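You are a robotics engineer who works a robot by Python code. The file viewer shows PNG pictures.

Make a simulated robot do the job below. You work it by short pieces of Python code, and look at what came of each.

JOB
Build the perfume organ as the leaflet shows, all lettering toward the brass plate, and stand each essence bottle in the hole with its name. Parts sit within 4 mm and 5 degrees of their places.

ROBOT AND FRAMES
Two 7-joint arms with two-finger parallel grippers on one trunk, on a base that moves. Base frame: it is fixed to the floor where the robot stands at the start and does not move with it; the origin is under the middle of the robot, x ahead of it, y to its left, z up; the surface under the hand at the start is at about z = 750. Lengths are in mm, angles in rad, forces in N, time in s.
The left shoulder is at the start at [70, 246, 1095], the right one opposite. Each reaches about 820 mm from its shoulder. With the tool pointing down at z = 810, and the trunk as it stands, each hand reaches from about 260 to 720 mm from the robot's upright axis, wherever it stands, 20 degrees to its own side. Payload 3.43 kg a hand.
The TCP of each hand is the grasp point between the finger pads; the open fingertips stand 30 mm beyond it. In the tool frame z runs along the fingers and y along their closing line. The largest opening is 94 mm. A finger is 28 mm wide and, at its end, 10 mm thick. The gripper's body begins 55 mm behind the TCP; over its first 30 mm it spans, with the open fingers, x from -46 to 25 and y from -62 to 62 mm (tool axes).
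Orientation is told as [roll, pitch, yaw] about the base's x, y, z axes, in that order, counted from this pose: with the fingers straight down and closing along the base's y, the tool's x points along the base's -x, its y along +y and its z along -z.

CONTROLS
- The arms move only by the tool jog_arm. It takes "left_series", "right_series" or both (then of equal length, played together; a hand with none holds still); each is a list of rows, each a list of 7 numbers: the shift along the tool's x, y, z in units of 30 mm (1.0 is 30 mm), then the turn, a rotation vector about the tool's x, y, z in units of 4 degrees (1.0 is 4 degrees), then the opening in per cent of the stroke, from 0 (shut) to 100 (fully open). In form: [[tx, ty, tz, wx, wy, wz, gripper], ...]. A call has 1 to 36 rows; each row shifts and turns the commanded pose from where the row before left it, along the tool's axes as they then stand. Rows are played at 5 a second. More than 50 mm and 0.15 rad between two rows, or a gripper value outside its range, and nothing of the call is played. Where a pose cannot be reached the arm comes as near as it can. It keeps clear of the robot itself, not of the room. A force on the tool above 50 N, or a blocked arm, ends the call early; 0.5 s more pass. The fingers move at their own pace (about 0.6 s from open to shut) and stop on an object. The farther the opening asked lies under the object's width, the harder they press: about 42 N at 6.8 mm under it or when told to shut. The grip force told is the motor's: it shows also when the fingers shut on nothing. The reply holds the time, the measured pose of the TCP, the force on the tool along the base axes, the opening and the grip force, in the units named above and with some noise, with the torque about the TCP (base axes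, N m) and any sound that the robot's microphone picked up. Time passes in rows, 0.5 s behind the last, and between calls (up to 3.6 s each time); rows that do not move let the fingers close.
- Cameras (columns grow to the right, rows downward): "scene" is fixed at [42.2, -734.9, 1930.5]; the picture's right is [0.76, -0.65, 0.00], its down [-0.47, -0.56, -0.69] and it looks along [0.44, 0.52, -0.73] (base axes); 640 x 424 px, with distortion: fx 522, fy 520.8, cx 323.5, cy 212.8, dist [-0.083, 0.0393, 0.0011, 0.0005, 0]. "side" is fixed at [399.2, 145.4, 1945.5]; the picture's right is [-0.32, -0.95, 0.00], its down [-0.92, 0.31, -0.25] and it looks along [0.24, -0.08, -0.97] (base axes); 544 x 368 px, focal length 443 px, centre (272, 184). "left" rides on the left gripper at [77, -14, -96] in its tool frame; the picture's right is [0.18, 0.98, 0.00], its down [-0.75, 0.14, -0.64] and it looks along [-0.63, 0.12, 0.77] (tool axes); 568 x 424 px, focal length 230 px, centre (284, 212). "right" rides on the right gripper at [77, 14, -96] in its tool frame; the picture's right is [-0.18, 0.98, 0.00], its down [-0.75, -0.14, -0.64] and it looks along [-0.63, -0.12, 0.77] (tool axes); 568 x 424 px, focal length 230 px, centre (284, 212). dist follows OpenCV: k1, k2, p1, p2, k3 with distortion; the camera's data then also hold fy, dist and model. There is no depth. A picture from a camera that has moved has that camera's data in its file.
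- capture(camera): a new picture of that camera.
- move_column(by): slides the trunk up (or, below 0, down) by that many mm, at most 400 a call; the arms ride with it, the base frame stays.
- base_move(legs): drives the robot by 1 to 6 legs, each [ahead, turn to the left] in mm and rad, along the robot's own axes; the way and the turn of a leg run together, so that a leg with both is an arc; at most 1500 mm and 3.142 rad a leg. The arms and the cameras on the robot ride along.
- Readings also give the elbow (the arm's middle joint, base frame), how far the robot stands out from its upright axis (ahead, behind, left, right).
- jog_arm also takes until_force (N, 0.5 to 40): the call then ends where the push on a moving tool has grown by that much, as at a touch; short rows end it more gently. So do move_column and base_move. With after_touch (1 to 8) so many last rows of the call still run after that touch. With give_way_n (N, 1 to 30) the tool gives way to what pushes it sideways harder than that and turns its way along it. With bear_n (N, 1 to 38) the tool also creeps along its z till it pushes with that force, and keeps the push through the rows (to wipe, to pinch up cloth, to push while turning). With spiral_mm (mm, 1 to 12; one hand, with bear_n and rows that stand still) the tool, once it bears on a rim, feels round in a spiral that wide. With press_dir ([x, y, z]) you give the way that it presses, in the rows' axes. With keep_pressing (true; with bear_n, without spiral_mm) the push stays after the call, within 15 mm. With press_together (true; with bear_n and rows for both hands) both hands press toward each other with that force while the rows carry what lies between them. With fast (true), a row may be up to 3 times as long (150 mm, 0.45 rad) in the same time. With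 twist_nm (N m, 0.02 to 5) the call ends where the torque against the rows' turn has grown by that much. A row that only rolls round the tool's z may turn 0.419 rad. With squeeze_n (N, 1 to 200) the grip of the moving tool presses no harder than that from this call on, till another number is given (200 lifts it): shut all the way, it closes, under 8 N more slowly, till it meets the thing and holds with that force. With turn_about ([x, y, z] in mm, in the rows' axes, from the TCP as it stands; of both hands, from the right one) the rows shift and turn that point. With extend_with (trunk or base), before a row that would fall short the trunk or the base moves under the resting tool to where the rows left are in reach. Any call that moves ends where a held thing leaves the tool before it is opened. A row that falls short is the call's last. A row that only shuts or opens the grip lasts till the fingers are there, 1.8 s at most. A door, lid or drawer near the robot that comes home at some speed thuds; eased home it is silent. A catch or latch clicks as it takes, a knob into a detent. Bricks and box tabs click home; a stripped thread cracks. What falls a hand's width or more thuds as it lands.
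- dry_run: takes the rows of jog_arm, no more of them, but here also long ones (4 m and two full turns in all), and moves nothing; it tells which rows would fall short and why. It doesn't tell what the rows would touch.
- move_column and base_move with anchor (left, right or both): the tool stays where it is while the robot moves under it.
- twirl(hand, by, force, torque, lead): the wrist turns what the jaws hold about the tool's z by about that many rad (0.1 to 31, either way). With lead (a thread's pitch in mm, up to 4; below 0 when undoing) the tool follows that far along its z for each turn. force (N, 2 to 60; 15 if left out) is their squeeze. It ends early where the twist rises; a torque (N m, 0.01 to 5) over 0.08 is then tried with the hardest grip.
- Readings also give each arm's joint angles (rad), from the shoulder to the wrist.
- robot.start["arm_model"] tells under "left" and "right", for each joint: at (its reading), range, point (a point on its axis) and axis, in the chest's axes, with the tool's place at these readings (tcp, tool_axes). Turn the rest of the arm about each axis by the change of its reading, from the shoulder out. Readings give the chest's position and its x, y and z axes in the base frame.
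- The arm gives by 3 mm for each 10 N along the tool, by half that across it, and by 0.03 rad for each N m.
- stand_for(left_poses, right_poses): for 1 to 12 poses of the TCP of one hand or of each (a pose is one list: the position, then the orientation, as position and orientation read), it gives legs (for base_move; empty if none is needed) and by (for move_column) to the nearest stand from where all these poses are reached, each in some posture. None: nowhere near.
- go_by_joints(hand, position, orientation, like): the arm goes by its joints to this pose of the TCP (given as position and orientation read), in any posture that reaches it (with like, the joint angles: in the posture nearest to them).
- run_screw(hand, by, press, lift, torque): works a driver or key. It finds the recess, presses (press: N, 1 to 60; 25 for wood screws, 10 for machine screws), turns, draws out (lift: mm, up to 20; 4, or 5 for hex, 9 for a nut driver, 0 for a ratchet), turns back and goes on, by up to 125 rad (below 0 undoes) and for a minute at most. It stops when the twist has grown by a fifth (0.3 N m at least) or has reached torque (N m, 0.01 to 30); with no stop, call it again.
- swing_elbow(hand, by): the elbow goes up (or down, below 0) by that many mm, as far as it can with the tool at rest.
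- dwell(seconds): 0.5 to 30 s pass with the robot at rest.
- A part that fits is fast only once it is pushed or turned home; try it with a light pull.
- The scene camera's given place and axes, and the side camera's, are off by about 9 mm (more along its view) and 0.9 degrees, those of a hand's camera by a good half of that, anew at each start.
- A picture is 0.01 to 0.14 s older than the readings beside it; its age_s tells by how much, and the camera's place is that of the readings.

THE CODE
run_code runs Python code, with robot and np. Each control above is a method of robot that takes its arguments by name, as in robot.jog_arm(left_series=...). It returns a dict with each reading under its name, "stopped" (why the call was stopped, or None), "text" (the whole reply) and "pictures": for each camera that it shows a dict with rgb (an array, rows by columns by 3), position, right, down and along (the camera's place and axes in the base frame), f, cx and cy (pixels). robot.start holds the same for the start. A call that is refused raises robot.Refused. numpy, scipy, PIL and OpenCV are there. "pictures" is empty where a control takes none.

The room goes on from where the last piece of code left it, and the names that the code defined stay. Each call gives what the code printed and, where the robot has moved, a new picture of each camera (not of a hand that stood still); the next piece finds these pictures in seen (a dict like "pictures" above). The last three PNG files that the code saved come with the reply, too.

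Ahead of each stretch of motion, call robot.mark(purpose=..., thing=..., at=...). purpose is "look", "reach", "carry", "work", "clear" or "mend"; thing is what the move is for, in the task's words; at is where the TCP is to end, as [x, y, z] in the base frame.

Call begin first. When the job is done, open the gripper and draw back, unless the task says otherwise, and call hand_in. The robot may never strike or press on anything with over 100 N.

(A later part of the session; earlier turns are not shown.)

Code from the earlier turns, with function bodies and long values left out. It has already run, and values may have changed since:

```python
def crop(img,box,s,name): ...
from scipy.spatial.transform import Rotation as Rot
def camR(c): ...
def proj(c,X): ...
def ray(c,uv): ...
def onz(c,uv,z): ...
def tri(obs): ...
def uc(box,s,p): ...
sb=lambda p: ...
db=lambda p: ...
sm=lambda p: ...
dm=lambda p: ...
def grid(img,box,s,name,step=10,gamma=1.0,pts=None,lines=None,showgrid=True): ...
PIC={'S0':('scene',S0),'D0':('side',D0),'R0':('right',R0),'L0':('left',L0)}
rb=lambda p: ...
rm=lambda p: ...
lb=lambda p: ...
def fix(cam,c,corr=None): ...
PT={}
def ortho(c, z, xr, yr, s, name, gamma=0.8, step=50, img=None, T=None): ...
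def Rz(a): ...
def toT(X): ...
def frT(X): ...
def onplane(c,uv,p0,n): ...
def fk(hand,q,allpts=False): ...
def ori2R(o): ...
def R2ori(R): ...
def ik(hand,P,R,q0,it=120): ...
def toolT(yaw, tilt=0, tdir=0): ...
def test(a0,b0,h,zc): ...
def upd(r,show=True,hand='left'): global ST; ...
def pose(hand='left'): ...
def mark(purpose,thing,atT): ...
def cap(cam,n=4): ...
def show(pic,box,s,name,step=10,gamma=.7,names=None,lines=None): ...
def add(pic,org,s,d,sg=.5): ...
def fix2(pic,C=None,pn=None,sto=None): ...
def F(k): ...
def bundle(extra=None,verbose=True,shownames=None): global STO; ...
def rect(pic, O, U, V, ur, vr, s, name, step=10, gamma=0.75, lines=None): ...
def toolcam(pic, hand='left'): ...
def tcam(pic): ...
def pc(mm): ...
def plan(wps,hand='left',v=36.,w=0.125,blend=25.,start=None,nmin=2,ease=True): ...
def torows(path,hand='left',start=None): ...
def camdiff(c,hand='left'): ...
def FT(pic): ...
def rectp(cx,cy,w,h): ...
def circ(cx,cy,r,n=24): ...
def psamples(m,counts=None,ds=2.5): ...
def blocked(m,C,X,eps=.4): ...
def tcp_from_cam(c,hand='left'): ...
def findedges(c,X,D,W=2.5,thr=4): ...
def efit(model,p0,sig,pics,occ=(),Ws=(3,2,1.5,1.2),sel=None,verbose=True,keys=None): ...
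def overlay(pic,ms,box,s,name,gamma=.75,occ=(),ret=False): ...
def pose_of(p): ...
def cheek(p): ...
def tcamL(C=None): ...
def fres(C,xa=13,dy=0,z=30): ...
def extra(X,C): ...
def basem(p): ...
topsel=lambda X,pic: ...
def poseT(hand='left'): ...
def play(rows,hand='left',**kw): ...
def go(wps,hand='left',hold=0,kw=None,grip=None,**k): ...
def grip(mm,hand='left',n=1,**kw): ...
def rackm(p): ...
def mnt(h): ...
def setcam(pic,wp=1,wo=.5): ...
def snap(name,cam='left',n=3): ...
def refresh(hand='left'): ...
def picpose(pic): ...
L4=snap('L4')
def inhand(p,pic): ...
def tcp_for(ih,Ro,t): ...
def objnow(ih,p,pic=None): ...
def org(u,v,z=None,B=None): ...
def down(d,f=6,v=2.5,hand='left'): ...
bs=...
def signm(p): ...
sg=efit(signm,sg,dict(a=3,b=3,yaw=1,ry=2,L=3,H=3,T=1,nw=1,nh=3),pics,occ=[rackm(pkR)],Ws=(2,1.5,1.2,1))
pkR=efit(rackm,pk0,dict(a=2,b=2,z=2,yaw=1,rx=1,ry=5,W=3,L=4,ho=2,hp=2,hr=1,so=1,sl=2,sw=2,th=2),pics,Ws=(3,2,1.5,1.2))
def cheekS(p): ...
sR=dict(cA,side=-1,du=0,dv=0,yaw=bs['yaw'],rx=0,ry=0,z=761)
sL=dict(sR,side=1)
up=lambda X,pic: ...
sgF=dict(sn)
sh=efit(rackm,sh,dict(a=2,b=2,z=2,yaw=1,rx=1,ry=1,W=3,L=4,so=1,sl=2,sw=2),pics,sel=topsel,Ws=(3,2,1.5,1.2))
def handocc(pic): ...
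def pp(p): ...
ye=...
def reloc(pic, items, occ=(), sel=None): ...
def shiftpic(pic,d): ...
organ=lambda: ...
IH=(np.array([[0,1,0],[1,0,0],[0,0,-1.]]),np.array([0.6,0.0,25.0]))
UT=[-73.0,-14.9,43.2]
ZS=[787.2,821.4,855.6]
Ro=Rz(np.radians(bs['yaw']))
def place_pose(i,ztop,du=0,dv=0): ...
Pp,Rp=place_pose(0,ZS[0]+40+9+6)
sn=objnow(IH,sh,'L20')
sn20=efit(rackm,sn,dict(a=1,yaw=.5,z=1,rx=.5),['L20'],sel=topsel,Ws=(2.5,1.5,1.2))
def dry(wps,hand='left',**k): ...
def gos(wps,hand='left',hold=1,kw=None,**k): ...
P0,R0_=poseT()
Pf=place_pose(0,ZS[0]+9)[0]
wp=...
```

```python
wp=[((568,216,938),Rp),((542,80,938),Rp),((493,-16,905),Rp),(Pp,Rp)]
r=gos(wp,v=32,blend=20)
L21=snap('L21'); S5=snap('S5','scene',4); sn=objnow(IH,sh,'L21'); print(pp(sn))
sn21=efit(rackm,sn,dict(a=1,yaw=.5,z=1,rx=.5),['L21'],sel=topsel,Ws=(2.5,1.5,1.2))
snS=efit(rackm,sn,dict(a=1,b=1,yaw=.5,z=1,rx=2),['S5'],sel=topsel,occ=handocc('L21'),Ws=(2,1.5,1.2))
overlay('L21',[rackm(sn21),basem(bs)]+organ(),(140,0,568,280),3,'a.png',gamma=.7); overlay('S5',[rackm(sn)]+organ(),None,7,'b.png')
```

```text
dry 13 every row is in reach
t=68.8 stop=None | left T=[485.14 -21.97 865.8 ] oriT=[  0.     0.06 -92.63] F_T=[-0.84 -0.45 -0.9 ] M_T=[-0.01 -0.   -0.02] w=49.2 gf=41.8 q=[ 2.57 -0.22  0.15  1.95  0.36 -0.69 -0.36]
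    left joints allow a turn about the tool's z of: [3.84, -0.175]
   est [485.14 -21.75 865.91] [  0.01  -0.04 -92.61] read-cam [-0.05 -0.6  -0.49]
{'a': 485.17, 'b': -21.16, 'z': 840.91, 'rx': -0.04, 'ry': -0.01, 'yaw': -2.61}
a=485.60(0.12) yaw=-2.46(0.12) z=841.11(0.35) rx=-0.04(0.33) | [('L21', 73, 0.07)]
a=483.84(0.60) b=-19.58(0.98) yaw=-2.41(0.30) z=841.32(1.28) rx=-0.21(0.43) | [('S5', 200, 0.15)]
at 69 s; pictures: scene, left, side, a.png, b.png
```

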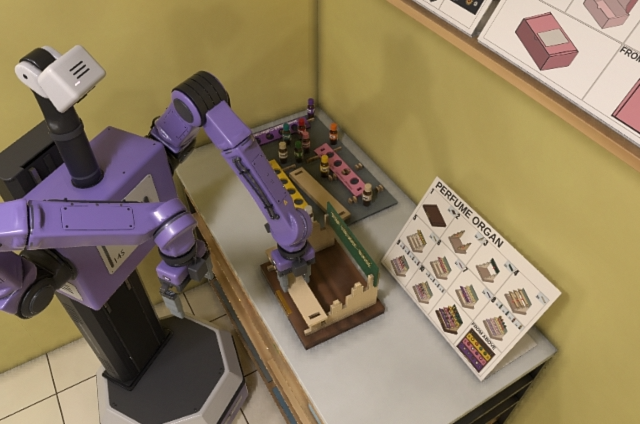

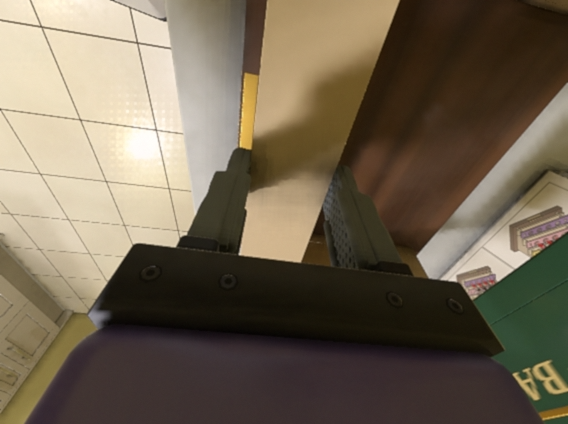

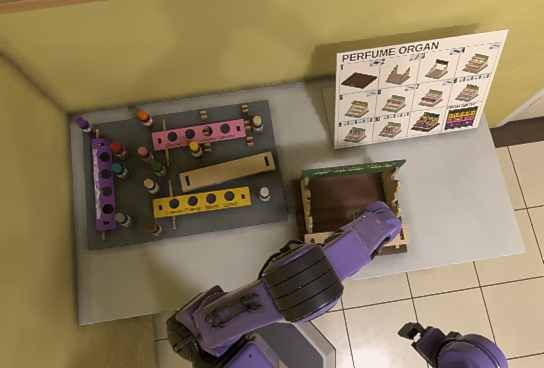

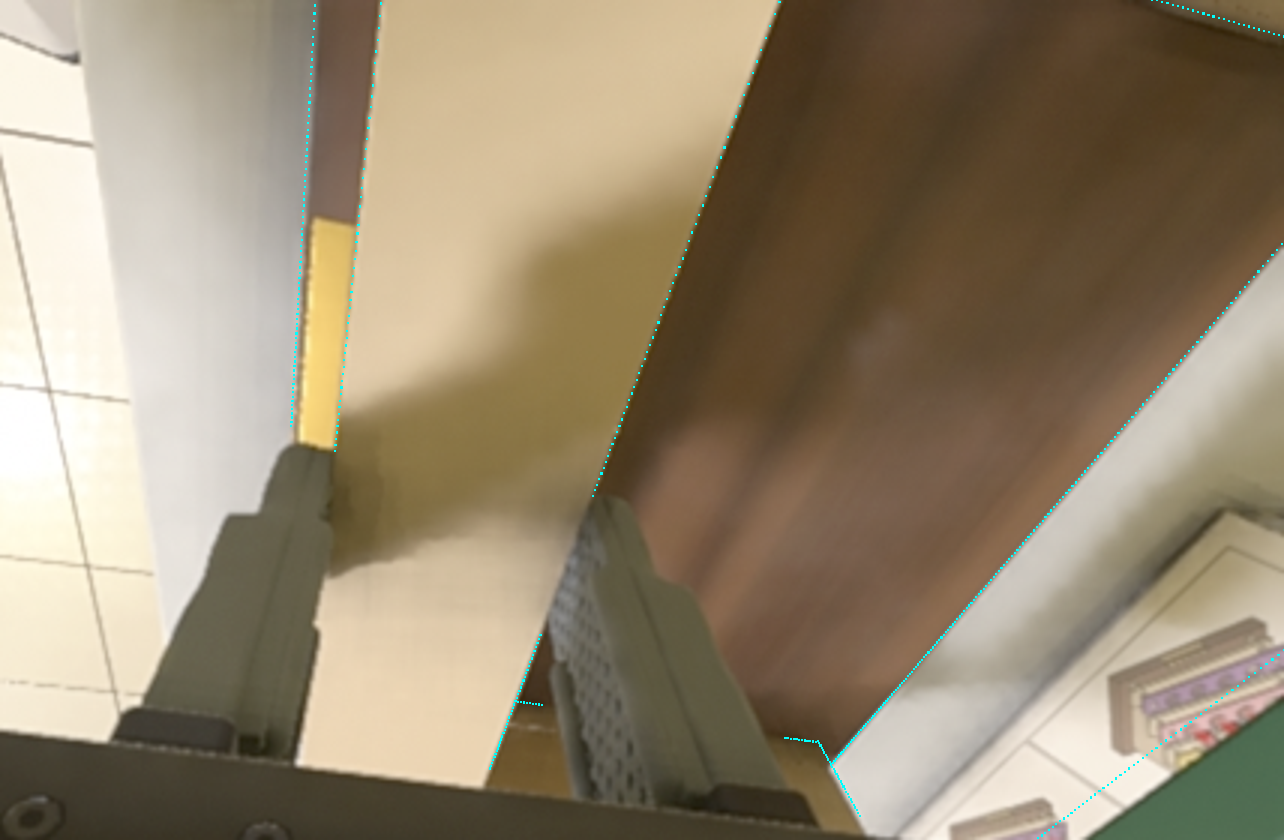

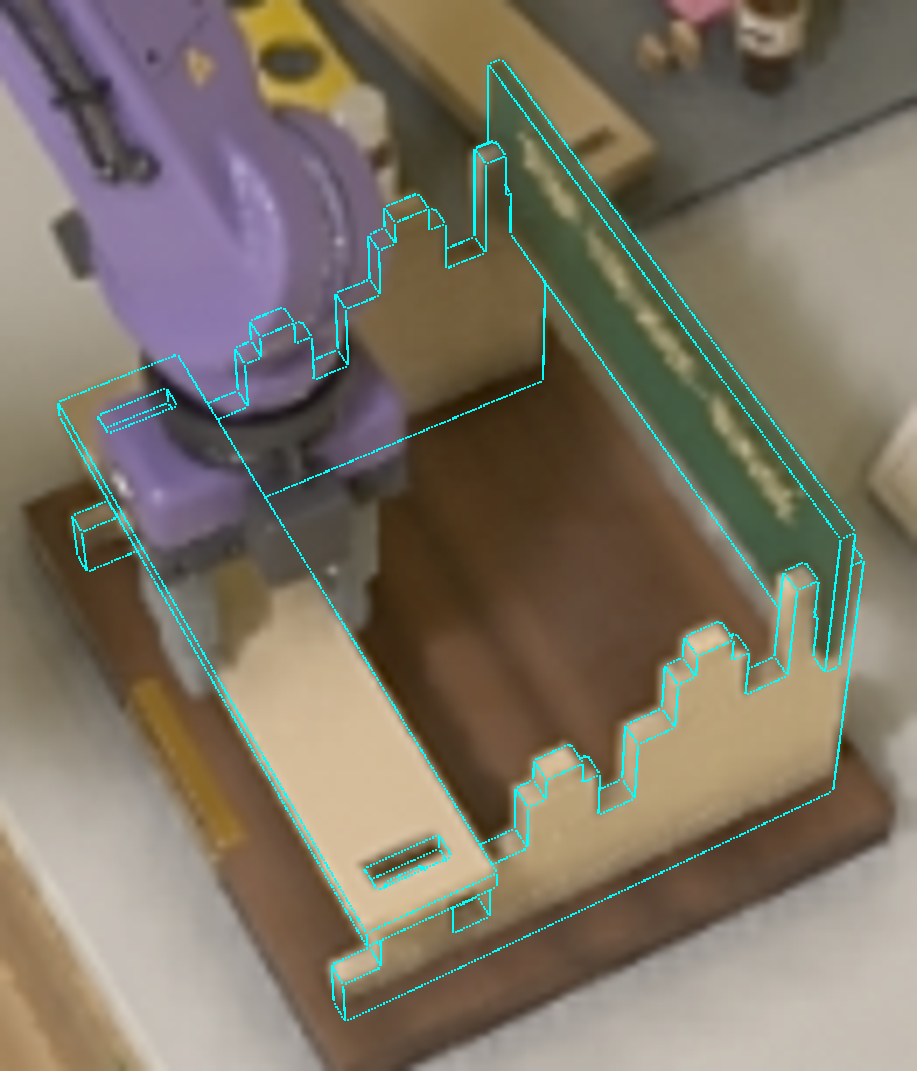

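```python
def toO(X,B=None):
    B=B or bs; return (np.asarray(X,float)-[B['a'],B['b'],0])@Rz(np.radians(B['yaw']))
print(toO(toT(PT['br1'])),toO(toT(PT['br2'])))
def brass(p):
    R,t=pose_of(p); return dict(loops=[rectp(p['bu'],p['bv'],p['bw'],p['bl'])],z0=0,z1=.5,R=R,t=t)
br=dict(bs,bu=-108,bv=0,bw=14,bl=80)
br=efit(brass,br,dict(bu=1,bv=1,bw=1,bl=1),['L1','L15','L16'],Ws=(2,1.5,1.2))
def orgfix(pic,occ,sel=None):
    q=efit(basem,bs,dict(a=2,yaw=.15,z=.5),[pic],sel=sel or (lambda X,pic:(X[:,2]>-.01)&(np.abs(X[:,0])>114)&(np.abs(X[:,1])<105)&((np.abs(X[:,1])>42)|(X[:,0]>0))),occ=occ,Ws=(2.5,1.5,1.2))
    q2=efit(brass,dict(br,z=q['z'],yaw=q['yaw'],a=q['a']),dict(a=2,b=2),[pic],occ=occ,Ws=(2.5,1.5,1.2))
    return q,q2
q,q2=orgfix('L21',organ()+[rackm(sn21)])
print('shelf in organ frame',toO([sn21['a'],sn21['b'],sn21['z']],dict(q,b=q2['b'])),sn21['yaw']-q['yaw'])
```

```text
[-102.93   40.25  774.74] [-102.95  -40.56  775.07]
bu=-108.67(0.04) bv=-0.07(0.09) bw=11.80(0.08) bl=80.13(0.18) | [('L1', 148, 0.27), ('L15', 148, 0.17), ('L16', 148, 0.24)]
a=558.98(0.12) yaw=-2.43(0.08) z=774.73(0.12) | [('L21', 86, 0.07)]
a=558.82(0.06) b=-24.41(0.12) | [('L21', 94, 0.19)]
shelf in organ frame [-73.45   0.13 841.11] -0.029401168244507225
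at 69 s; pictures: none, as the robot has not moved
```

```python
def lower(d,corr=(0,0),dyaw=0,f=4,v=4.5,first=3):
    P,R=poseT(); c=Rz(np.radians(bs['yaw']))@[corr[0],corr[1],0]; R2=Rz(np.radians(dyaw))@R
    return go([(P+c-[0,0,first],R2),(P+c-[0,0,d],R2)],v=v,blend=0,ease=False,kw=dict(until_force=f))
IH=inhand(sn21,'L21')
r=lower(49,(0.42,-0.1),0.03)
sn=objnow(IH,sh); print(pp(sn),'seat top',ZS[0]+9)
```

```text
t=71.8 stop=stopped in row 11 (left hand): the force on the tool changed by as much as was asked; the commanded pose now lies on the row's line, as far along as the tool got | left T=[485.07 -21.58 820.7 ] oriT=[  0.     0.11 -92.52] F_T=[-0.2  -0.03 -1.2 ] M_T=[ 0.02 -0.01 -0.07] w=49.2 gf=42.1 q=[ 2.44 -0.23  0.14  1.92  0.33 -0.58 -0.4 ]
    left joints allow a turn about the tool's z of: [3.84, -0.175] / stopped in row 11 (left hand): the force on the tool changed by as much as was asked; the commanded pose now lies on the row's line, as far along as the tool got
   est [485.5  -21.55 820.97] [ -0.05   0.07 -92.49] read-cam [-1.37 -0.02 -0.94]
{'a': 485.94, 'b': -20.92, 'z': 796.17, 'rx': 0.07, 'ry': 0.05, 'yaw': -2.34} seat top 796.2
at 72 s; pictures: scene, left, side
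```

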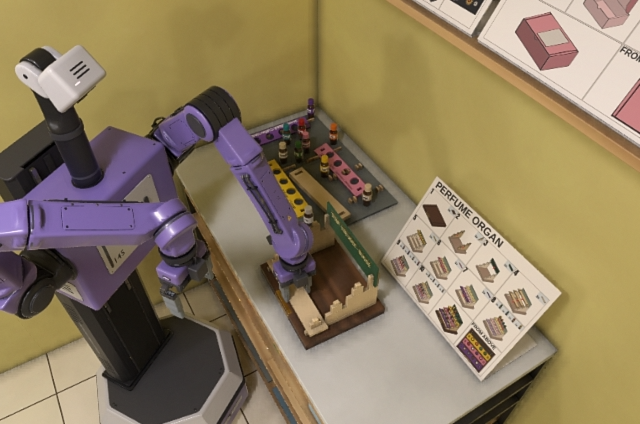

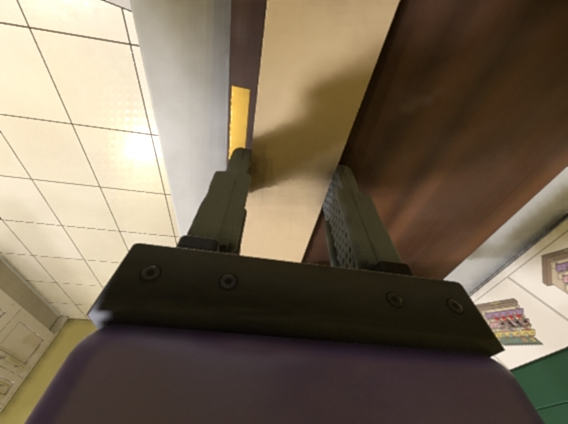

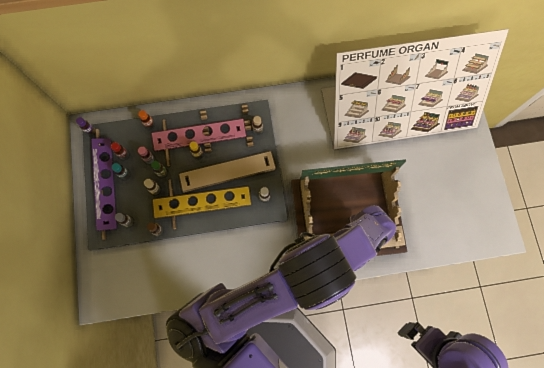

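```python
SH=[dict(sn)]
sh2=dict(sh,z=776.8,b=281.6,a=730.4)
sh2=efit(rackm,sh2,dict(a=2,b=2,yaw=1,z=.3),['L20','S5'],sel=topsel,occ=[rackm(sn20)],Ws=(2,1.5,1.2))
P0,R0_=poseT()
mark('clear','first shelf',P0+[0,0,70])
r=grip(61)
Rg=toolT(sh2['yaw']-90); Pg=np.array([sh2['a'],sh2['b'],776.8-6+30])
wp=[(P0+[0,0,45],R0_,61),((505,-10,925),R0_,61),((560,110,950),R0_,61),((680,250,925),Rg,61),(Pg+[0,0,60],Rg,61)]
mark('reach','second shelf',Pg)
r=gos(wp,v=38,blend=30)
L22=snap('L22'); sh22=efit(rackm,sh2,dict(a=2,b=2,yaw=1,z=.3),['L22'],sel=topsel,Ws=(3,2,1.5,1.2))
off=reloc('L22',[(rackm,ye),(rackm,pkR)],occ=[rackm(sh2)])
overlay('L22',[rackm(sh22)],(130,0,460,280),3,'a.png')
```

```text
a=730.17(0.19) b=281.45(0.19) yaw=5.79(0.05) z=776.82(0.22) | [('L20', 202, 0.08), ('S5', 296, 0.06)]
t=72.3 stop=None | left T=[484.99 -21.69 820.7 ] oriT=[  0.     0.06 -92.63] F_T=[ 0.38 -0.44  0.3 ] M_T=[-0.01 -0.01  0.03] w=60.7 gf=0.1 q=[ 2.44 -0.23  0.14  1.92  0.33 -0.58 -0.4 ]
    left joints allow a turn about the tool's z of: [3.84, -0.175]
   est [485.41 -21.66 820.96] [ -0.05   0.02 -92.57] read-cam [-1.41 -0.06 -0.9 ]
dry 16 every row is in reach
t=76.0 stop=None | left T=[728.11 281.91 861.3 ] oriT=[  0.06   0.11 -84.15] F_T=[ 0.43  0.48 -0.9 ] M_T=[0.   0.04 0.  ] w=60.7 gf=0.2 q=[ 2.74  0.46 -0.68  1.98  0.04 -0.66 -1.02]
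    left joints allow a turn about the tool's z of: [2.443, -4.712]
   est [728.24 282.67 861.41] [  0.05   0.02 -84.2 ] read-cam [-0.36 -2.35 -0.5 ]
a=729.88(0.06) b=282.57(0.31) yaw=5.78(0.04) z=777.91(0.25) | [('L22', 220, 0.07)]
L22 seen minus known [[-0.08, -0.46, 0.12], [-0.29, -0.24, -0.56]]
at 76 s; pictures: scene, left, side, a.png
```

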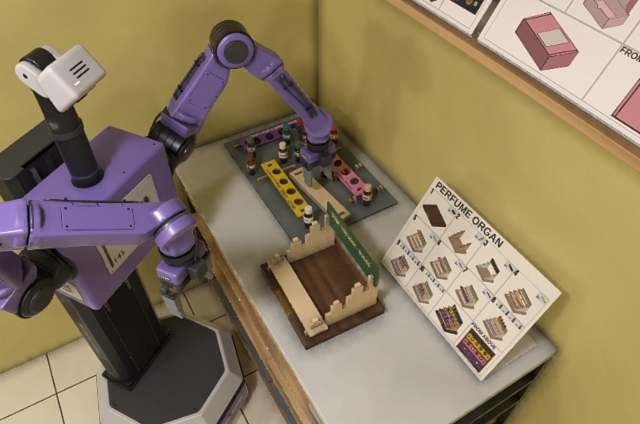

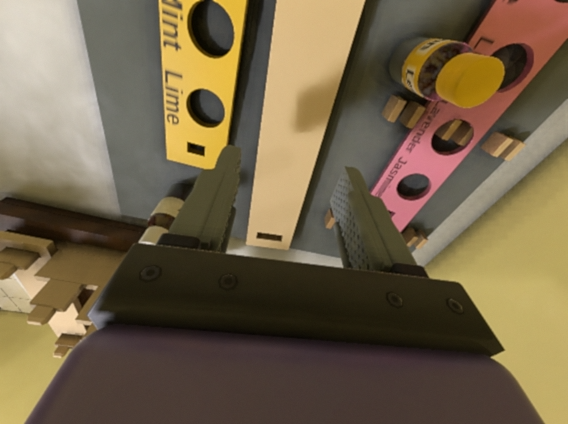

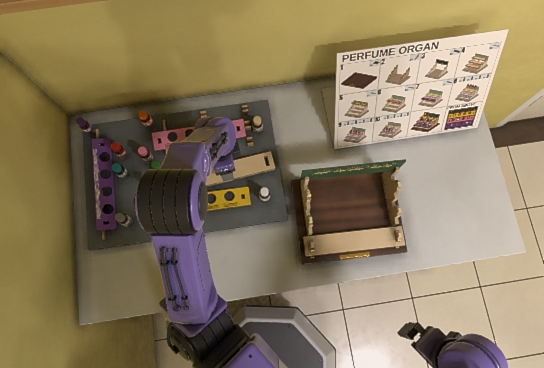

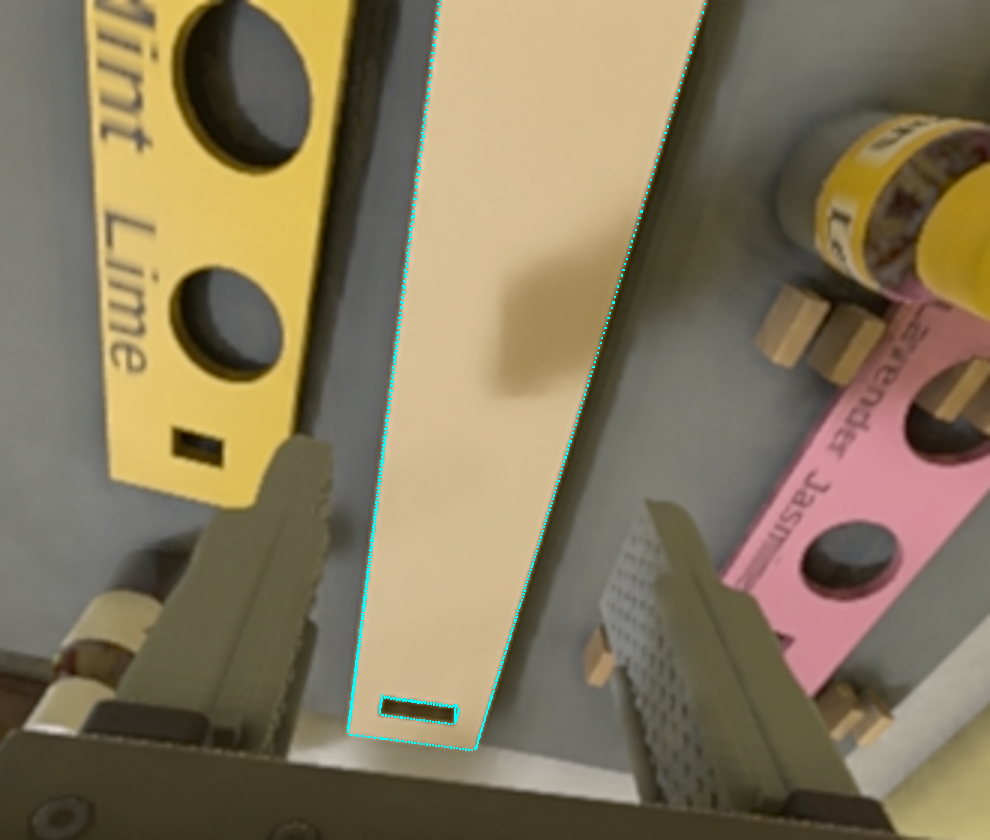

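```python
def pick_shelf(s,pre,n1,n2,zt,depth=6):
    P0,_=poseT(); Pg=np.array([s['a']+pre[0],s['b']+pre[1],zt-depth+30+pre[2]]); Rg=toolT(s['yaw']-90)
    go([(Pg,Rg,59)],v=20,hold=1)
    snap(n1); q=efit(rackm,s,dict(a=2,yaw=1,z=2),[n1],sel=topsel,Ws=(3,2,1.5,1.2)); ih=inhand(q,n1); print(ih[1])
    assert abs(ih[1][1])<1.8 and 22<ih[1][2]<26.5
    grip(0); snap(n2); off=reloc(n2,[(rackm,ye),(rackm,pkR)],occ=[rackm(s)])
    q=efit(rackm,dict(q,b=s['b']+off[1]),dict(a=2,yaw=1,z=2),[n2],sel=topsel,Ws=(2,1.5,1.2)); ih=inhand(q,n2); print(ih)
    return q,ih
sh2.update(a=730.1,b=281.6,z=777,yaw=5.78)
q,ih=pick_shelf(sh2,(-.2,-.3,0),'L23','L24',777)
IH=(np.array([[0,1,0],[1,0,0],[0,0,-1.]]),np.array([ih[1][0],0.3,ih[1][2]]))
Pp,Rp=place_pose(1,ZS[1]+40+9+6); print(Pp)
P0,R0_=poseT()
wp=[(P0+[0,0,30],R0_),(P0+[-20,-10,100],R0_),((590,225,945),Rp),((560,90,945),Rp),(Pp+[0,15,35],Rp),(Pp,Rp)]
mark('carry','second shelf onto the middle tenons',place_pose(1,ZS[1]+9)[0])
r=gos(wp,v=32,blend=25)
L25=snap('L25'); sn=objnow(IH,sh,'L25'); print(pp(sn))
sn25=efit(rackm,sn,dict(a=1,yaw=.5,z=1,rx=.5),['L25'],sel=topsel,Ws=(2.5,1.5,1.2))
overlay('L25',[rackm(sn25),basem(bs),rackm(SH[0])]+organ(),(60,0,568,280),2.6,'a.png',gamma=.7)
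```

```text
t=77.5 stop=None | left T=[731.32 280.94 801.  ] oriT=[  0.06   0.11 -84.15] F_T=[ 0.43 -0.13  0.6 ] M_T=[0.01 0.   0.01] w=59.7 gf=0.0 q=[ 2.57  0.56 -0.61  1.92 -0.01 -0.52 -1.04]
    left joints allow a turn about the tool's z of: [2.618, -4.887]
   est [731.55 281.25 800.74] [  0.06   0.07 -84.13] read-cam [-0.81 -0.98  0.82]
a=730.69(0.04) yaw=5.79(0.04) z=777.07(0.13) | [('L23', 120, 0.07)]
[ 0.41 -0.84 23.67]
t=78.6 stop=None | left T=[731.32 280.33 801.3 ] oriT=[  0.06   0.11 -84.15] F_T=[-0.28 -0.15 -0.6 ] M_T=[ 0.03  0.01 -0.03] w=49.0 gf=41.7 q=[ 2.57  0.56 -0.61  1.92 -0.01 -0.51 -1.04]
    left joints allow a turn about the tool's z of: [2.618, -4.887]
   est [731.51 280.81 800.96] [  0.05   0.12 -84.17] read-cam [-0.58 -1.61  1.16]
L24 seen minus known [[0.75, 0.05, 0.62], [1.35, -0.7, -0.83]]
a=731.58(0.06) yaw=5.81(0.05) z=777.72(0.16) | [('L24', 73, 0.09)]
(array([[-0.,  1.,  0.],
       [ 1.,  0.,  0.],
       [ 0.,  0., -1.]]), array([ 0.4 ,  0.1 , 23.24]))
[543.05 -23.3  899.64]
dry 19 every row is in reach
t=82.9 stop=None | left T=[543.14 -23.02 900.  ] oriT=[  0.    -0.23 -92.11] F_T=[ 0.36  0.26 -0.7 ] M_T=[0.03 0.02 0.03] w=49.0 gf=42.6 q=[ 2.58 -0.2   0.01  1.85  0.47 -0.85 -0.49]
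    left joints allow a turn about the tool's z of: [3.665, -0.349]
   est [543.51 -22.8  900.21] [ -0.02  -0.31 -92.15] read-cam [-1.13 -0.56 -0.81]
{'a': 543.81, 'b': -22.54, 'z': 876.97, 'rx': -0.31, 'ry': 0.02, 'yaw': -2.15}
a=543.61(0.11) yaw=-2.22(0.11) z=876.72(0.31) rx=-0.47(0.32) | [('L25', 73, 0.06)]
at 83 s; pictures: scene, left, side, a.png
```

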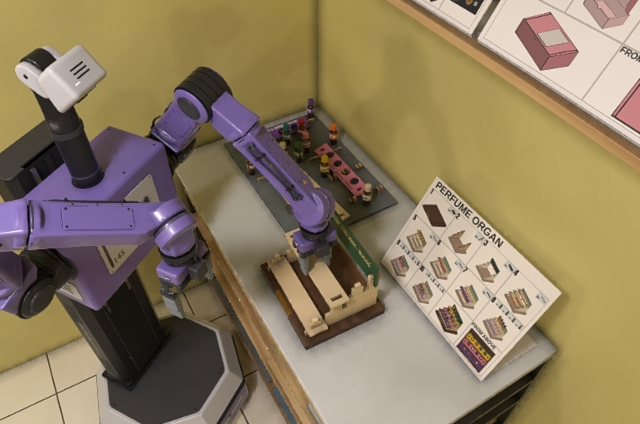

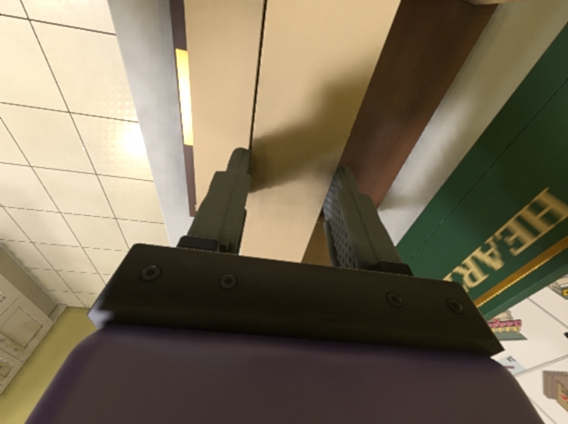

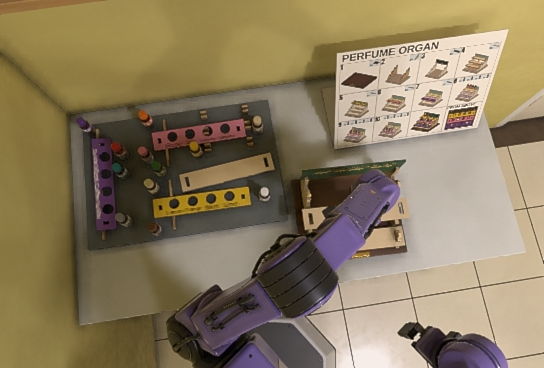

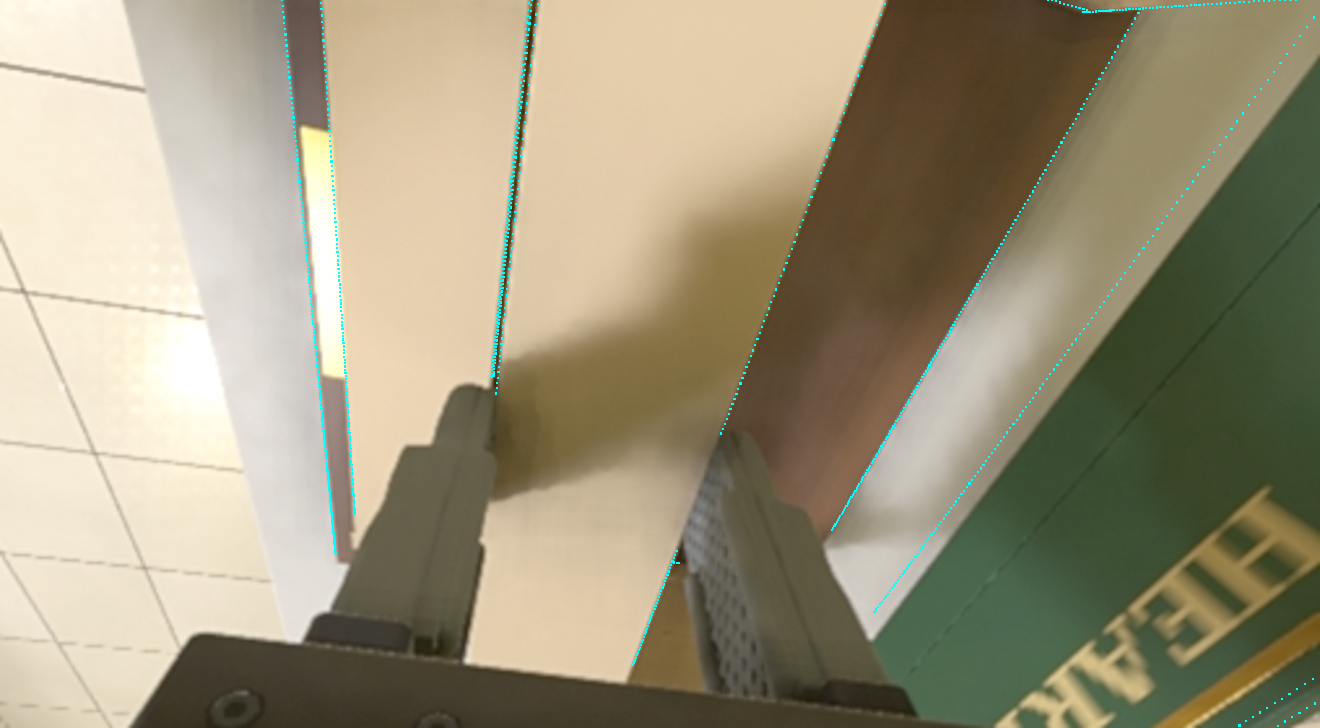

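```python
sgF.update(z=sgF['z']+5.5,H=sg['H']-5.5,nh=18.5)
occ=organ()+[rackm(sn25),rackm(SH[0])]
q,q2=orgfix('L25',occ); s0=efit(rackm,SH[0],dict(a=1,yaw=.5),['L25'],sel=topsel,occ=[rackm(sn25)],Ws=(1.5,1.2))
B=dict(q,b=q2['b']); o=toO([sn25['a'],sn25['b'],sn25['z']],B); print('shelf in organ frame',o,sn25['yaw']-q['yaw'],'shelf0',toO([s0['a'],s0['b'],0],B),s0['yaw']-q['yaw'])
corr=(UT[1]-o[0],-o[1]); dy=q['yaw']-sn25['yaw']; print(corr,dy)
if np.hypot(*corr)<2 and abs(dy)<.5:
    IH=inhand(sn25,'L25'); r=lower(50,corr,dy)
    sn=objnow(IH,sh); print(pp(sn),'seat top',ZS[1]+9)
```

```text
a=558.65(0.06) yaw=-2.32(0.05) z=774.82(0.11) | [('L25', 108, 0.08)]
a=559.92(0.07) b=-23.94(0.13) | [('L25', 78, 0.17)]
a=486.21(0.06) yaw=-2.60(0.08) | [('L25', 104, 0.2)]
shelf in organ frame [-15.09   0.79 876.72] 0.09737233282779867 shelf0 [-72.51   0.08   0.  ] -0.2805578073130244
(np.float64(0.1936500170099773), np.float64(-0.788417173043909)) -0.09737233282779867
t=86.0 stop=stopped in row 12 (left hand): the force on the tool changed by as much as was asked; the commanded pose now lies on the row's line, as far along as the tool got | left T=[542.36 -24.97 855.4 ] oriT=[  0.    -0.11 -92.11] F_T=[ 0.51 -0.01 -1.3 ] M_T=[ 0.01 -0.03 -0.02] w=49.0 gf=42.2 q=[ 2.46 -0.2   0.01  1.83  0.44 -0.74 -0.52]
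    left joints allow a turn about the tool's z of: [3.665, -0.349] / stopped in row 12 (left hand): the force on the tool changed by as much as was asked; the commanded pose now lies on the row's line, as far along as the tool got
   est [542.71 -24.35 855.28] [ -0.04  -0.15 -92.18] read-cam [-1.   -2.02  0.37]
{'a': 542.8, 'b': -24.02, 'z': 831.78, 'rx': -0.31, 'ry': 0.04, 'yaw': -2.24} seat top 830.4
at 86 s; pictures: scene, left, side
```

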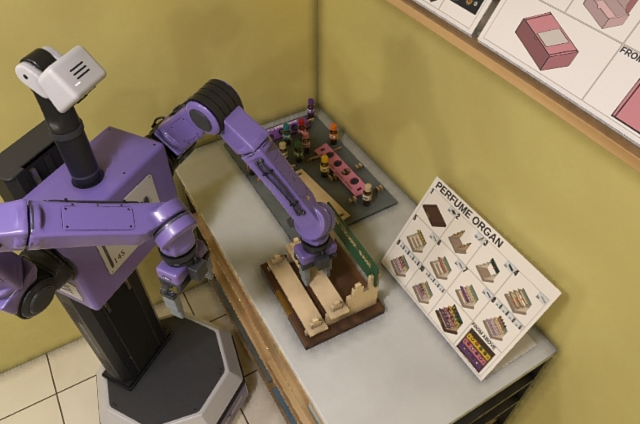

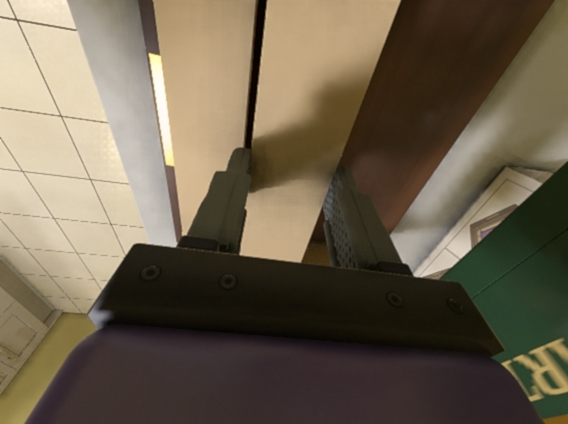

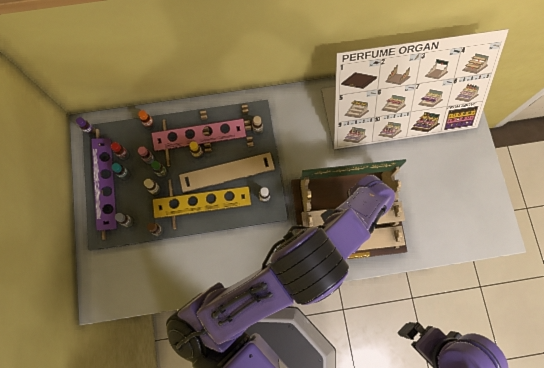

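```python
SH.append(dict(sn,z=830.7,rx=0))
S6=snap('S6','scene',3)
sh3=dict(sh,z=768.2,b=283.6,a=730.0,yaw=5.8)
sh3=efit(rackm,sh3,dict(a=2,b=2,yaw=1),['S6'],sel=topsel,Ws=(2,1.5,1.2))
P0,R0_=poseT()
mark('clear','second shelf',P0+[0,0,70])
r=grip(61)
Rg=toolT(sh3['yaw']-90); Pg=np.array([730,283.6,768.2-5.5+30])
wp=[(P0+[0,0,45],R0_,61),((548,5,945),R0_,61),((565,115,950),R0_,61),((680,250,925),Rg,61),(Pg+[0,0,65],Rg,61)]
mark('reach','third shelf',Pg)
r=gos(wp,v=38,blend=30)
L26=snap('L26'); sh26=efit(rackm,sh3,dict(a=2,b=2,yaw=1,z=.3),['L26'],sel=topsel,Ws=(3,2,1.5,1.2))
off=reloc('L26',[(rackm,ye),(rackm,pkR)],occ=[rackm(sh3)])
overlay('L26',[rackm(sh26)],(130,0,460,280),3,'a.png')
```

```text
a=729.12(0.50) b=282.13(0.83) yaw=5.93(0.36) | [('S6', 250, 0.03)]
t=86.5 stop=None | left T=[542.36 -24.97 855.4 ] oriT=[  0.    -0.23 -92.11] F_T=[ 0.26 -0.36 -0.2 ] M_T=[ 0.01 -0.02  0.01] w=60.7 gf=0.1 q=[ 2.46 -0.19  0.01  1.83  0.44 -0.73 -0.53]
    left joints allow a turn about the tool's z of: [3.665, -0.349]
   est [542.7  -24.36 855.28] [ -0.04  -0.24 -92.18] read-cam [-0.98 -2.03  0.4 ]
dry 15 every row is in reach
t=90.3 stop=None | left T=[731.99 282.98 857.7 ] oriT=[  0.11  -0.06 -84.38] F_T=[ 0.18  0.13 -1.  ] M_T=[0.01 0.   0.01] w=60.7 gf=0.1 q=[ 2.71  0.44 -0.69  1.97  0.1  -0.65 -1.08]
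    left joints allow a turn about the tool's z of: [2.443, -4.712]
   est [732.17 283.28 857.99] [  0.12  -0.03 -84.41] read-cam [-0.58 -1.03 -0.94]
a=730.64(0.06) b=284.27(0.31) yaw=5.73(0.04) z=768.85(0.26) | [('L26', 219, 0.06)]
L26 seen minus known [[0.88, -0.22, 0.26], [0.56, -0.22, -0.56]]
at 90 s; pictures: scene, left, side, a.png
```

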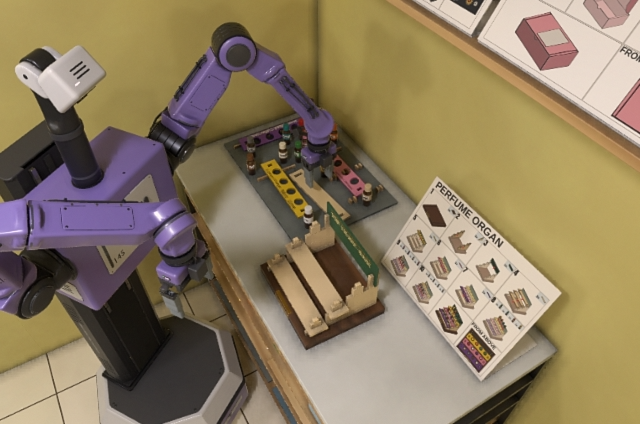

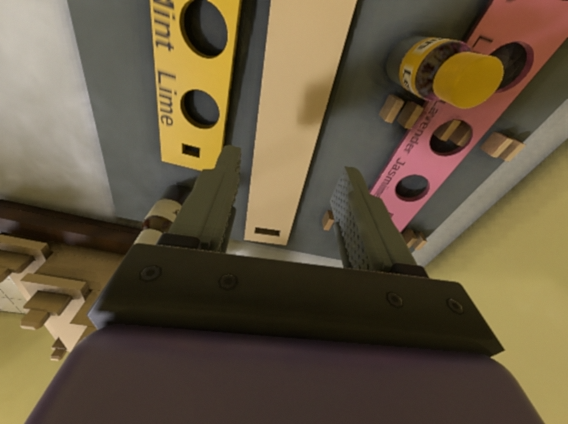

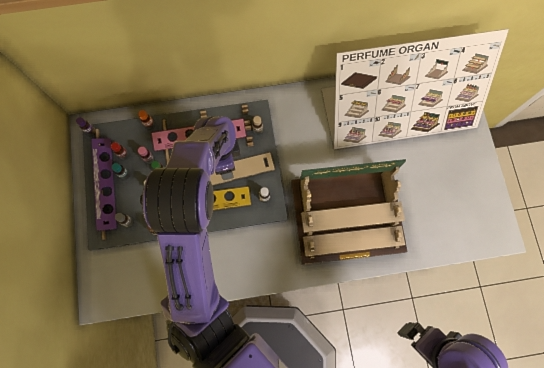

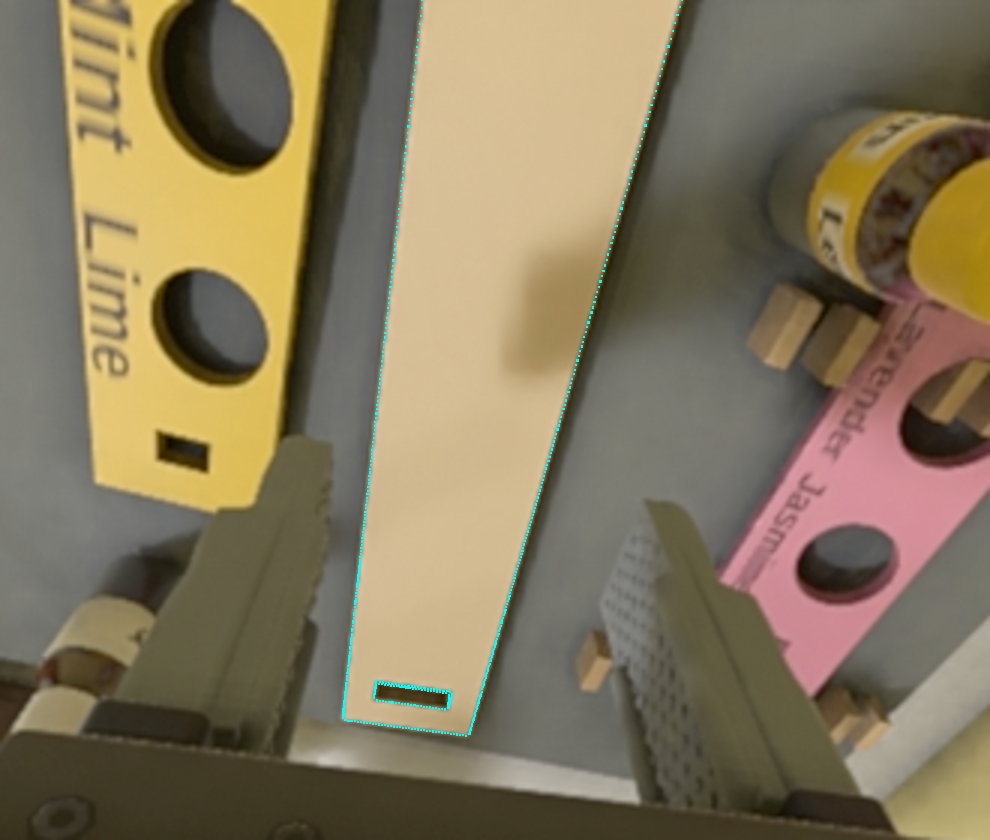

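```python
sh3.update(a=729.9,b=283.7,z=768.2,yaw=5.75)
q,ih=pick_shelf(sh3,(.6,-.2,0),'L27','L28',768.2,depth=5.2)
IH=(np.array([[0,1,0],[1,0,0],[0,0,-1.]]),np.array([ih[1][0],0.2,ih[1][2]]))
Pp,Rp=place_pose(2,ZS[2]+40+9+8,du=-3); print(Pp)
P0,R0_=poseT()
wp=[(P0+[0,0,30],R0_),(P0+[-20,-10,110],R0_),((595,225,955),Rp),((578,90,955),Rp),(Pp+[-16,6,8],Rp),(Pp,Rp)]
mark('carry','third shelf onto the top tenons',place_pose(2,ZS[2]+9)[0])
r=gos(wp,v=30,blend=20)
L29=snap('L29'); sn=objnow(IH,sh,'L29'); print(pp(sn))
sn29=efit(rackm,sn,dict(a=1,yaw=.5,z=1,rx=.5),['L29'],sel=topsel,Ws=(2.5,1.5,1.2))
occ=organ()+[rackm(sn29)]+[rackm(s) for s in SH]
q,q2=orgfix('L29',occ); B=dict(q,b=q2['b'])
for i in(0,1):
    s0=efit(rackm,SH[i],dict(a=1,yaw=.5,z=.5),['L29'],sel=topsel,occ=[rackm(sn29)]+[rackm(SH[1-i])],Ws=(1.5,1.2)); print('  shelf',i,toO([s0['a'],s0['b'],0],B),s0['yaw']-q['yaw'])
s9=efit(signm,sgF,dict(a=1,ry=1,yaw=.3),['L29'],occ=[rackm(sn29)],Ws=(2,1.5,1.2),sel=lambda X,pic:X[:,1]>60); print(' sign top',toO(pose_of(s9)[1]+pose_of(s9)[0]@[-3,0,73],B))
o=toO([sn29['a'],sn29['b'],sn29['z']],B); print('shelf in organ frame',o,sn29['yaw']-q['yaw'])
overlay('L29',[rackm(sn29),basem(bs)]+[rackm(s) for s in SH]+organ(),(60,0,568,280),2.6,'a.png',gamma=.7)
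```

```text
t=92.2 stop=None | left T=[730.56 281.82 793.4 ] oriT=[  0.     0.17 -84.27] F_T=[-0.08 -0.12  0.5 ] M_T=[-0.02  0.01  0.  ] w=59.1 gf=0.0 q=[ 2.54  0.55 -0.61  1.92  0.05 -0.49 -1.11]
    left joints allow a turn about the tool's z of: [2.618, -4.887]
   est [730.62 282.66 793.58] [ -0.03   0.15 -84.24] read-cam [-0.2  -2.78 -0.61]
a=730.49(0.04) yaw=5.76(0.04) z=768.53(0.13) | [('L27', 122, 0.08)]
[ 0.98 -0.01 25.05]
t=93.2 stop=None | left T=[730.43 282.   793.3 ] oriT=[  0.     0.17 -84.21] F_T=[ 0.94 -0.14  0.3 ] M_T=[-0.1  -0.02 -0.03] w=49.0 gf=41.7 q=[ 2.54  0.56 -0.61  1.92  0.05 -0.49 -1.11]
    left joints allow a turn about the tool's z of: [2.618, -4.887]
   est [730.5  282.82 793.48] [ -0.04   0.15 -84.2 ] read-cam [-0.18 -2.68 -0.61]
L28 seen minus known [[0.74, -0.32, 0.72], [1.46, -0.86, -0.82]]
a=730.68(0.06) yaw=5.84(0.05) z=768.40(0.16) | [('L28', 74, 0.06)]
(array([[ 0.,  1.,  0.],
       [ 1., -0., -0.],
       [-0.,  0., -1.]]), array([ 0.21,  0.23, 25.07]))
[598.21 -25.36 937.67]
dry 20 every row is in reach
t=97.9 stop=None | left T=[598.26 -24.96 938.  ] oriT=[  0.06   0.06 -92.  ] F_T=[-0.15 -0.33 -0.7 ] M_T=[0.   0.04 0.  ] w=49.0 gf=41.2 q=[ 2.56 -0.2  -0.14  1.71  0.6  -1.04 -0.58]
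    left joints allow a turn about the tool's z of: [3.665, -0.524]
   est [598.37 -24.22 938.16] [  0.07  -0.01 -92.05] read-cam [-0.34 -2.33 -0.63]
{'a': 598.61, 'b': -24.03, 'z': 913.09, 'rx': -0.01, 'ry': -0.07, 'yaw': -2.05}
a=598.77(0.14) yaw=-1.96(0.13) z=912.61(0.40) rx=-0.12(0.37) | [('L29', 73, 0.18)]
a=557.71(0.09) yaw=-1.52(0.13) z=775.77(0.39) | [('L29', 86, 0.24)]
a=560.05(0.10) b=-21.84(0.18) | [('L29', 74, 0.27)]
a=486.08(0.16) yaw=-2.69(0.09) z=796.15(0.26) | [('L29', 106, 0.16)]
  shelf 0 [-71.63  -0.98   0.  ] -1.1746287718969637
a=543.07(0.15) yaw=-2.25(0.08) z=829.04(0.53) | [('L29', 102, 0.13)]
  shelf 1 [-14.58  -2.56   0.  ] -0.7322993864017182
a=647.13(0.83) ry=-0.05(0.67) yaw=-2.64(0.10) | [('L29', 62, 0.14)]
 sign top [ 86.46  -2.88 940.29]
shelf in organ frame [ 41.1   -1.1  912.61] -0.4394669106961442
at 98 s; pictures: scene, left, side, a.png
```

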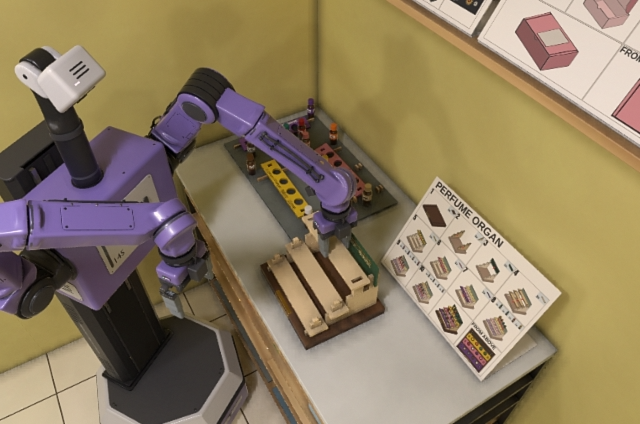

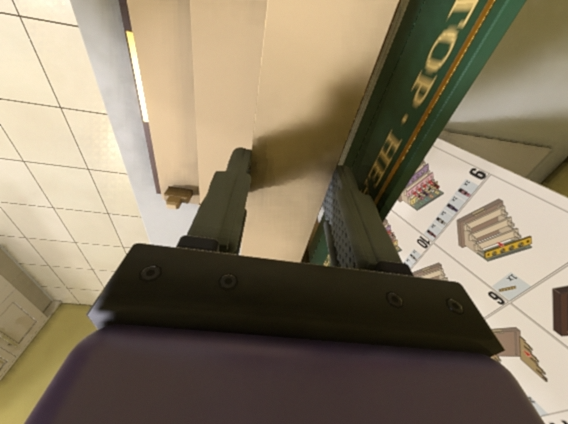

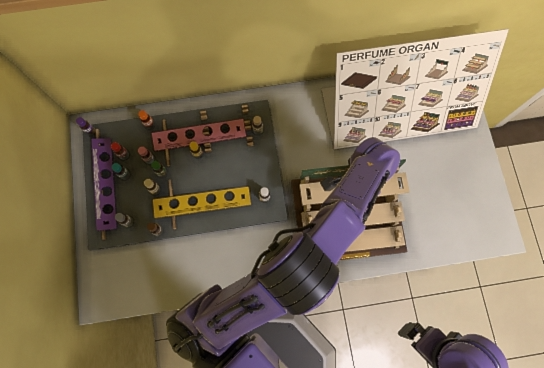

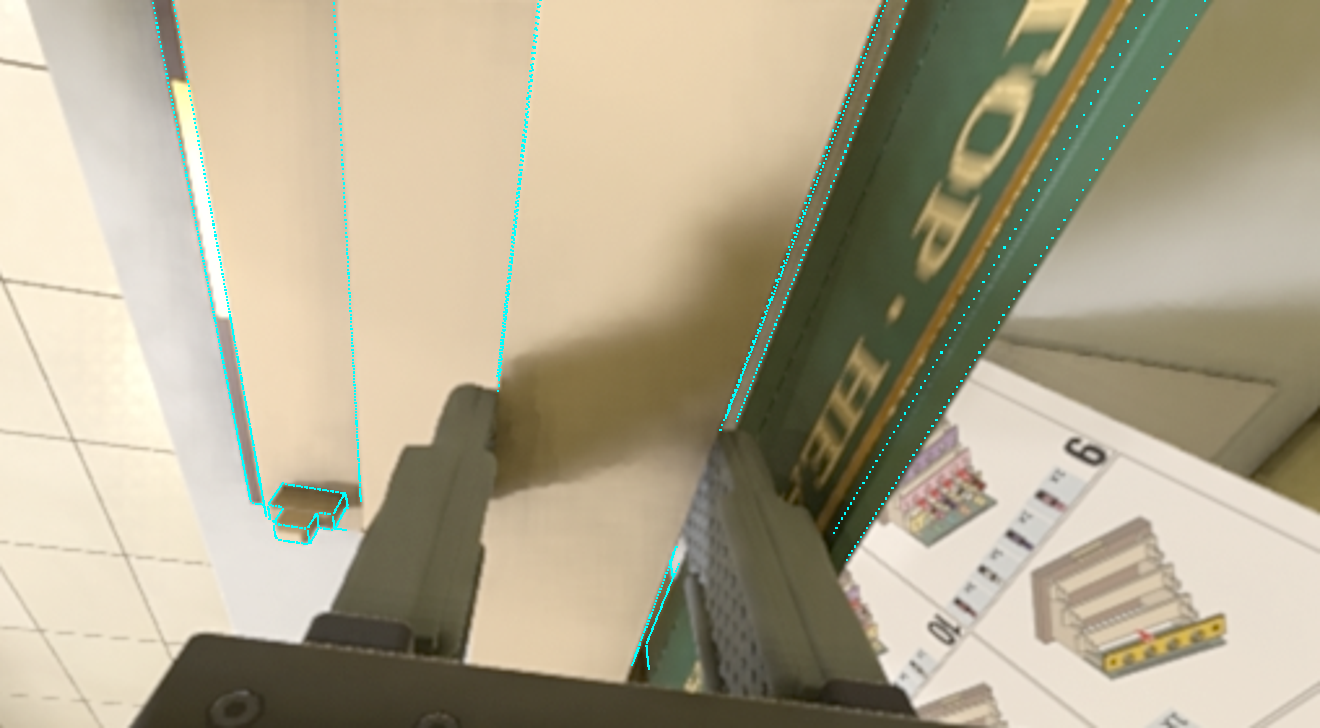

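```python
o=toO([sn29['a'],sn29['b'],sn29['z']]); print(o)
IH=inhand(sn29,'L29'); r=lower(52,(UT[2]-o[0],-0.9),-0.42,first=4,v=4.5)
sn=objnow(IH,sh); print(pp(sn),toO([sn['a'],sn['b'],0]),'seat top',ZS[2]+9)
```

```text
[ 40.51   1.15 912.61]
t=101.0 stop=stopped in row 12 (left hand): the force on the tool changed by as much as was asked; the commanded pose now lies on the row's line, as far along as the tool got | left T=[600.7  -26.16 892.1 ] oriT=[ -0.06   0.   -92.57] F_T=[-0.03  0.2   0.3 ] M_T=[0.09 0.03 0.  ] w=49.0 gf=42.0 q=[ 2.45 -0.19 -0.14  1.7   0.57 -0.92 -0.62]
    left joints allow a turn about the tool's z of: [3.491, -0.698] / stopped in row 12 (left hand): the force on the tool changed by as much as was asked; the commanded pose now lies on the row's line, as far along as the tool got
   est [601.06 -26.07 891.84] [ -0.03   0.05 -92.58] read-cam [-1.25 -0.41  0.94]
{'a': 601.41, 'b': -25.85, 'z': 866.28, 'rx': -0.05, 'ry': 0.03, 'yaw': -2.49} [43.22 -0.56  0.  ] seat top 864.6
at 101 s; pictures: scene, left, side
```

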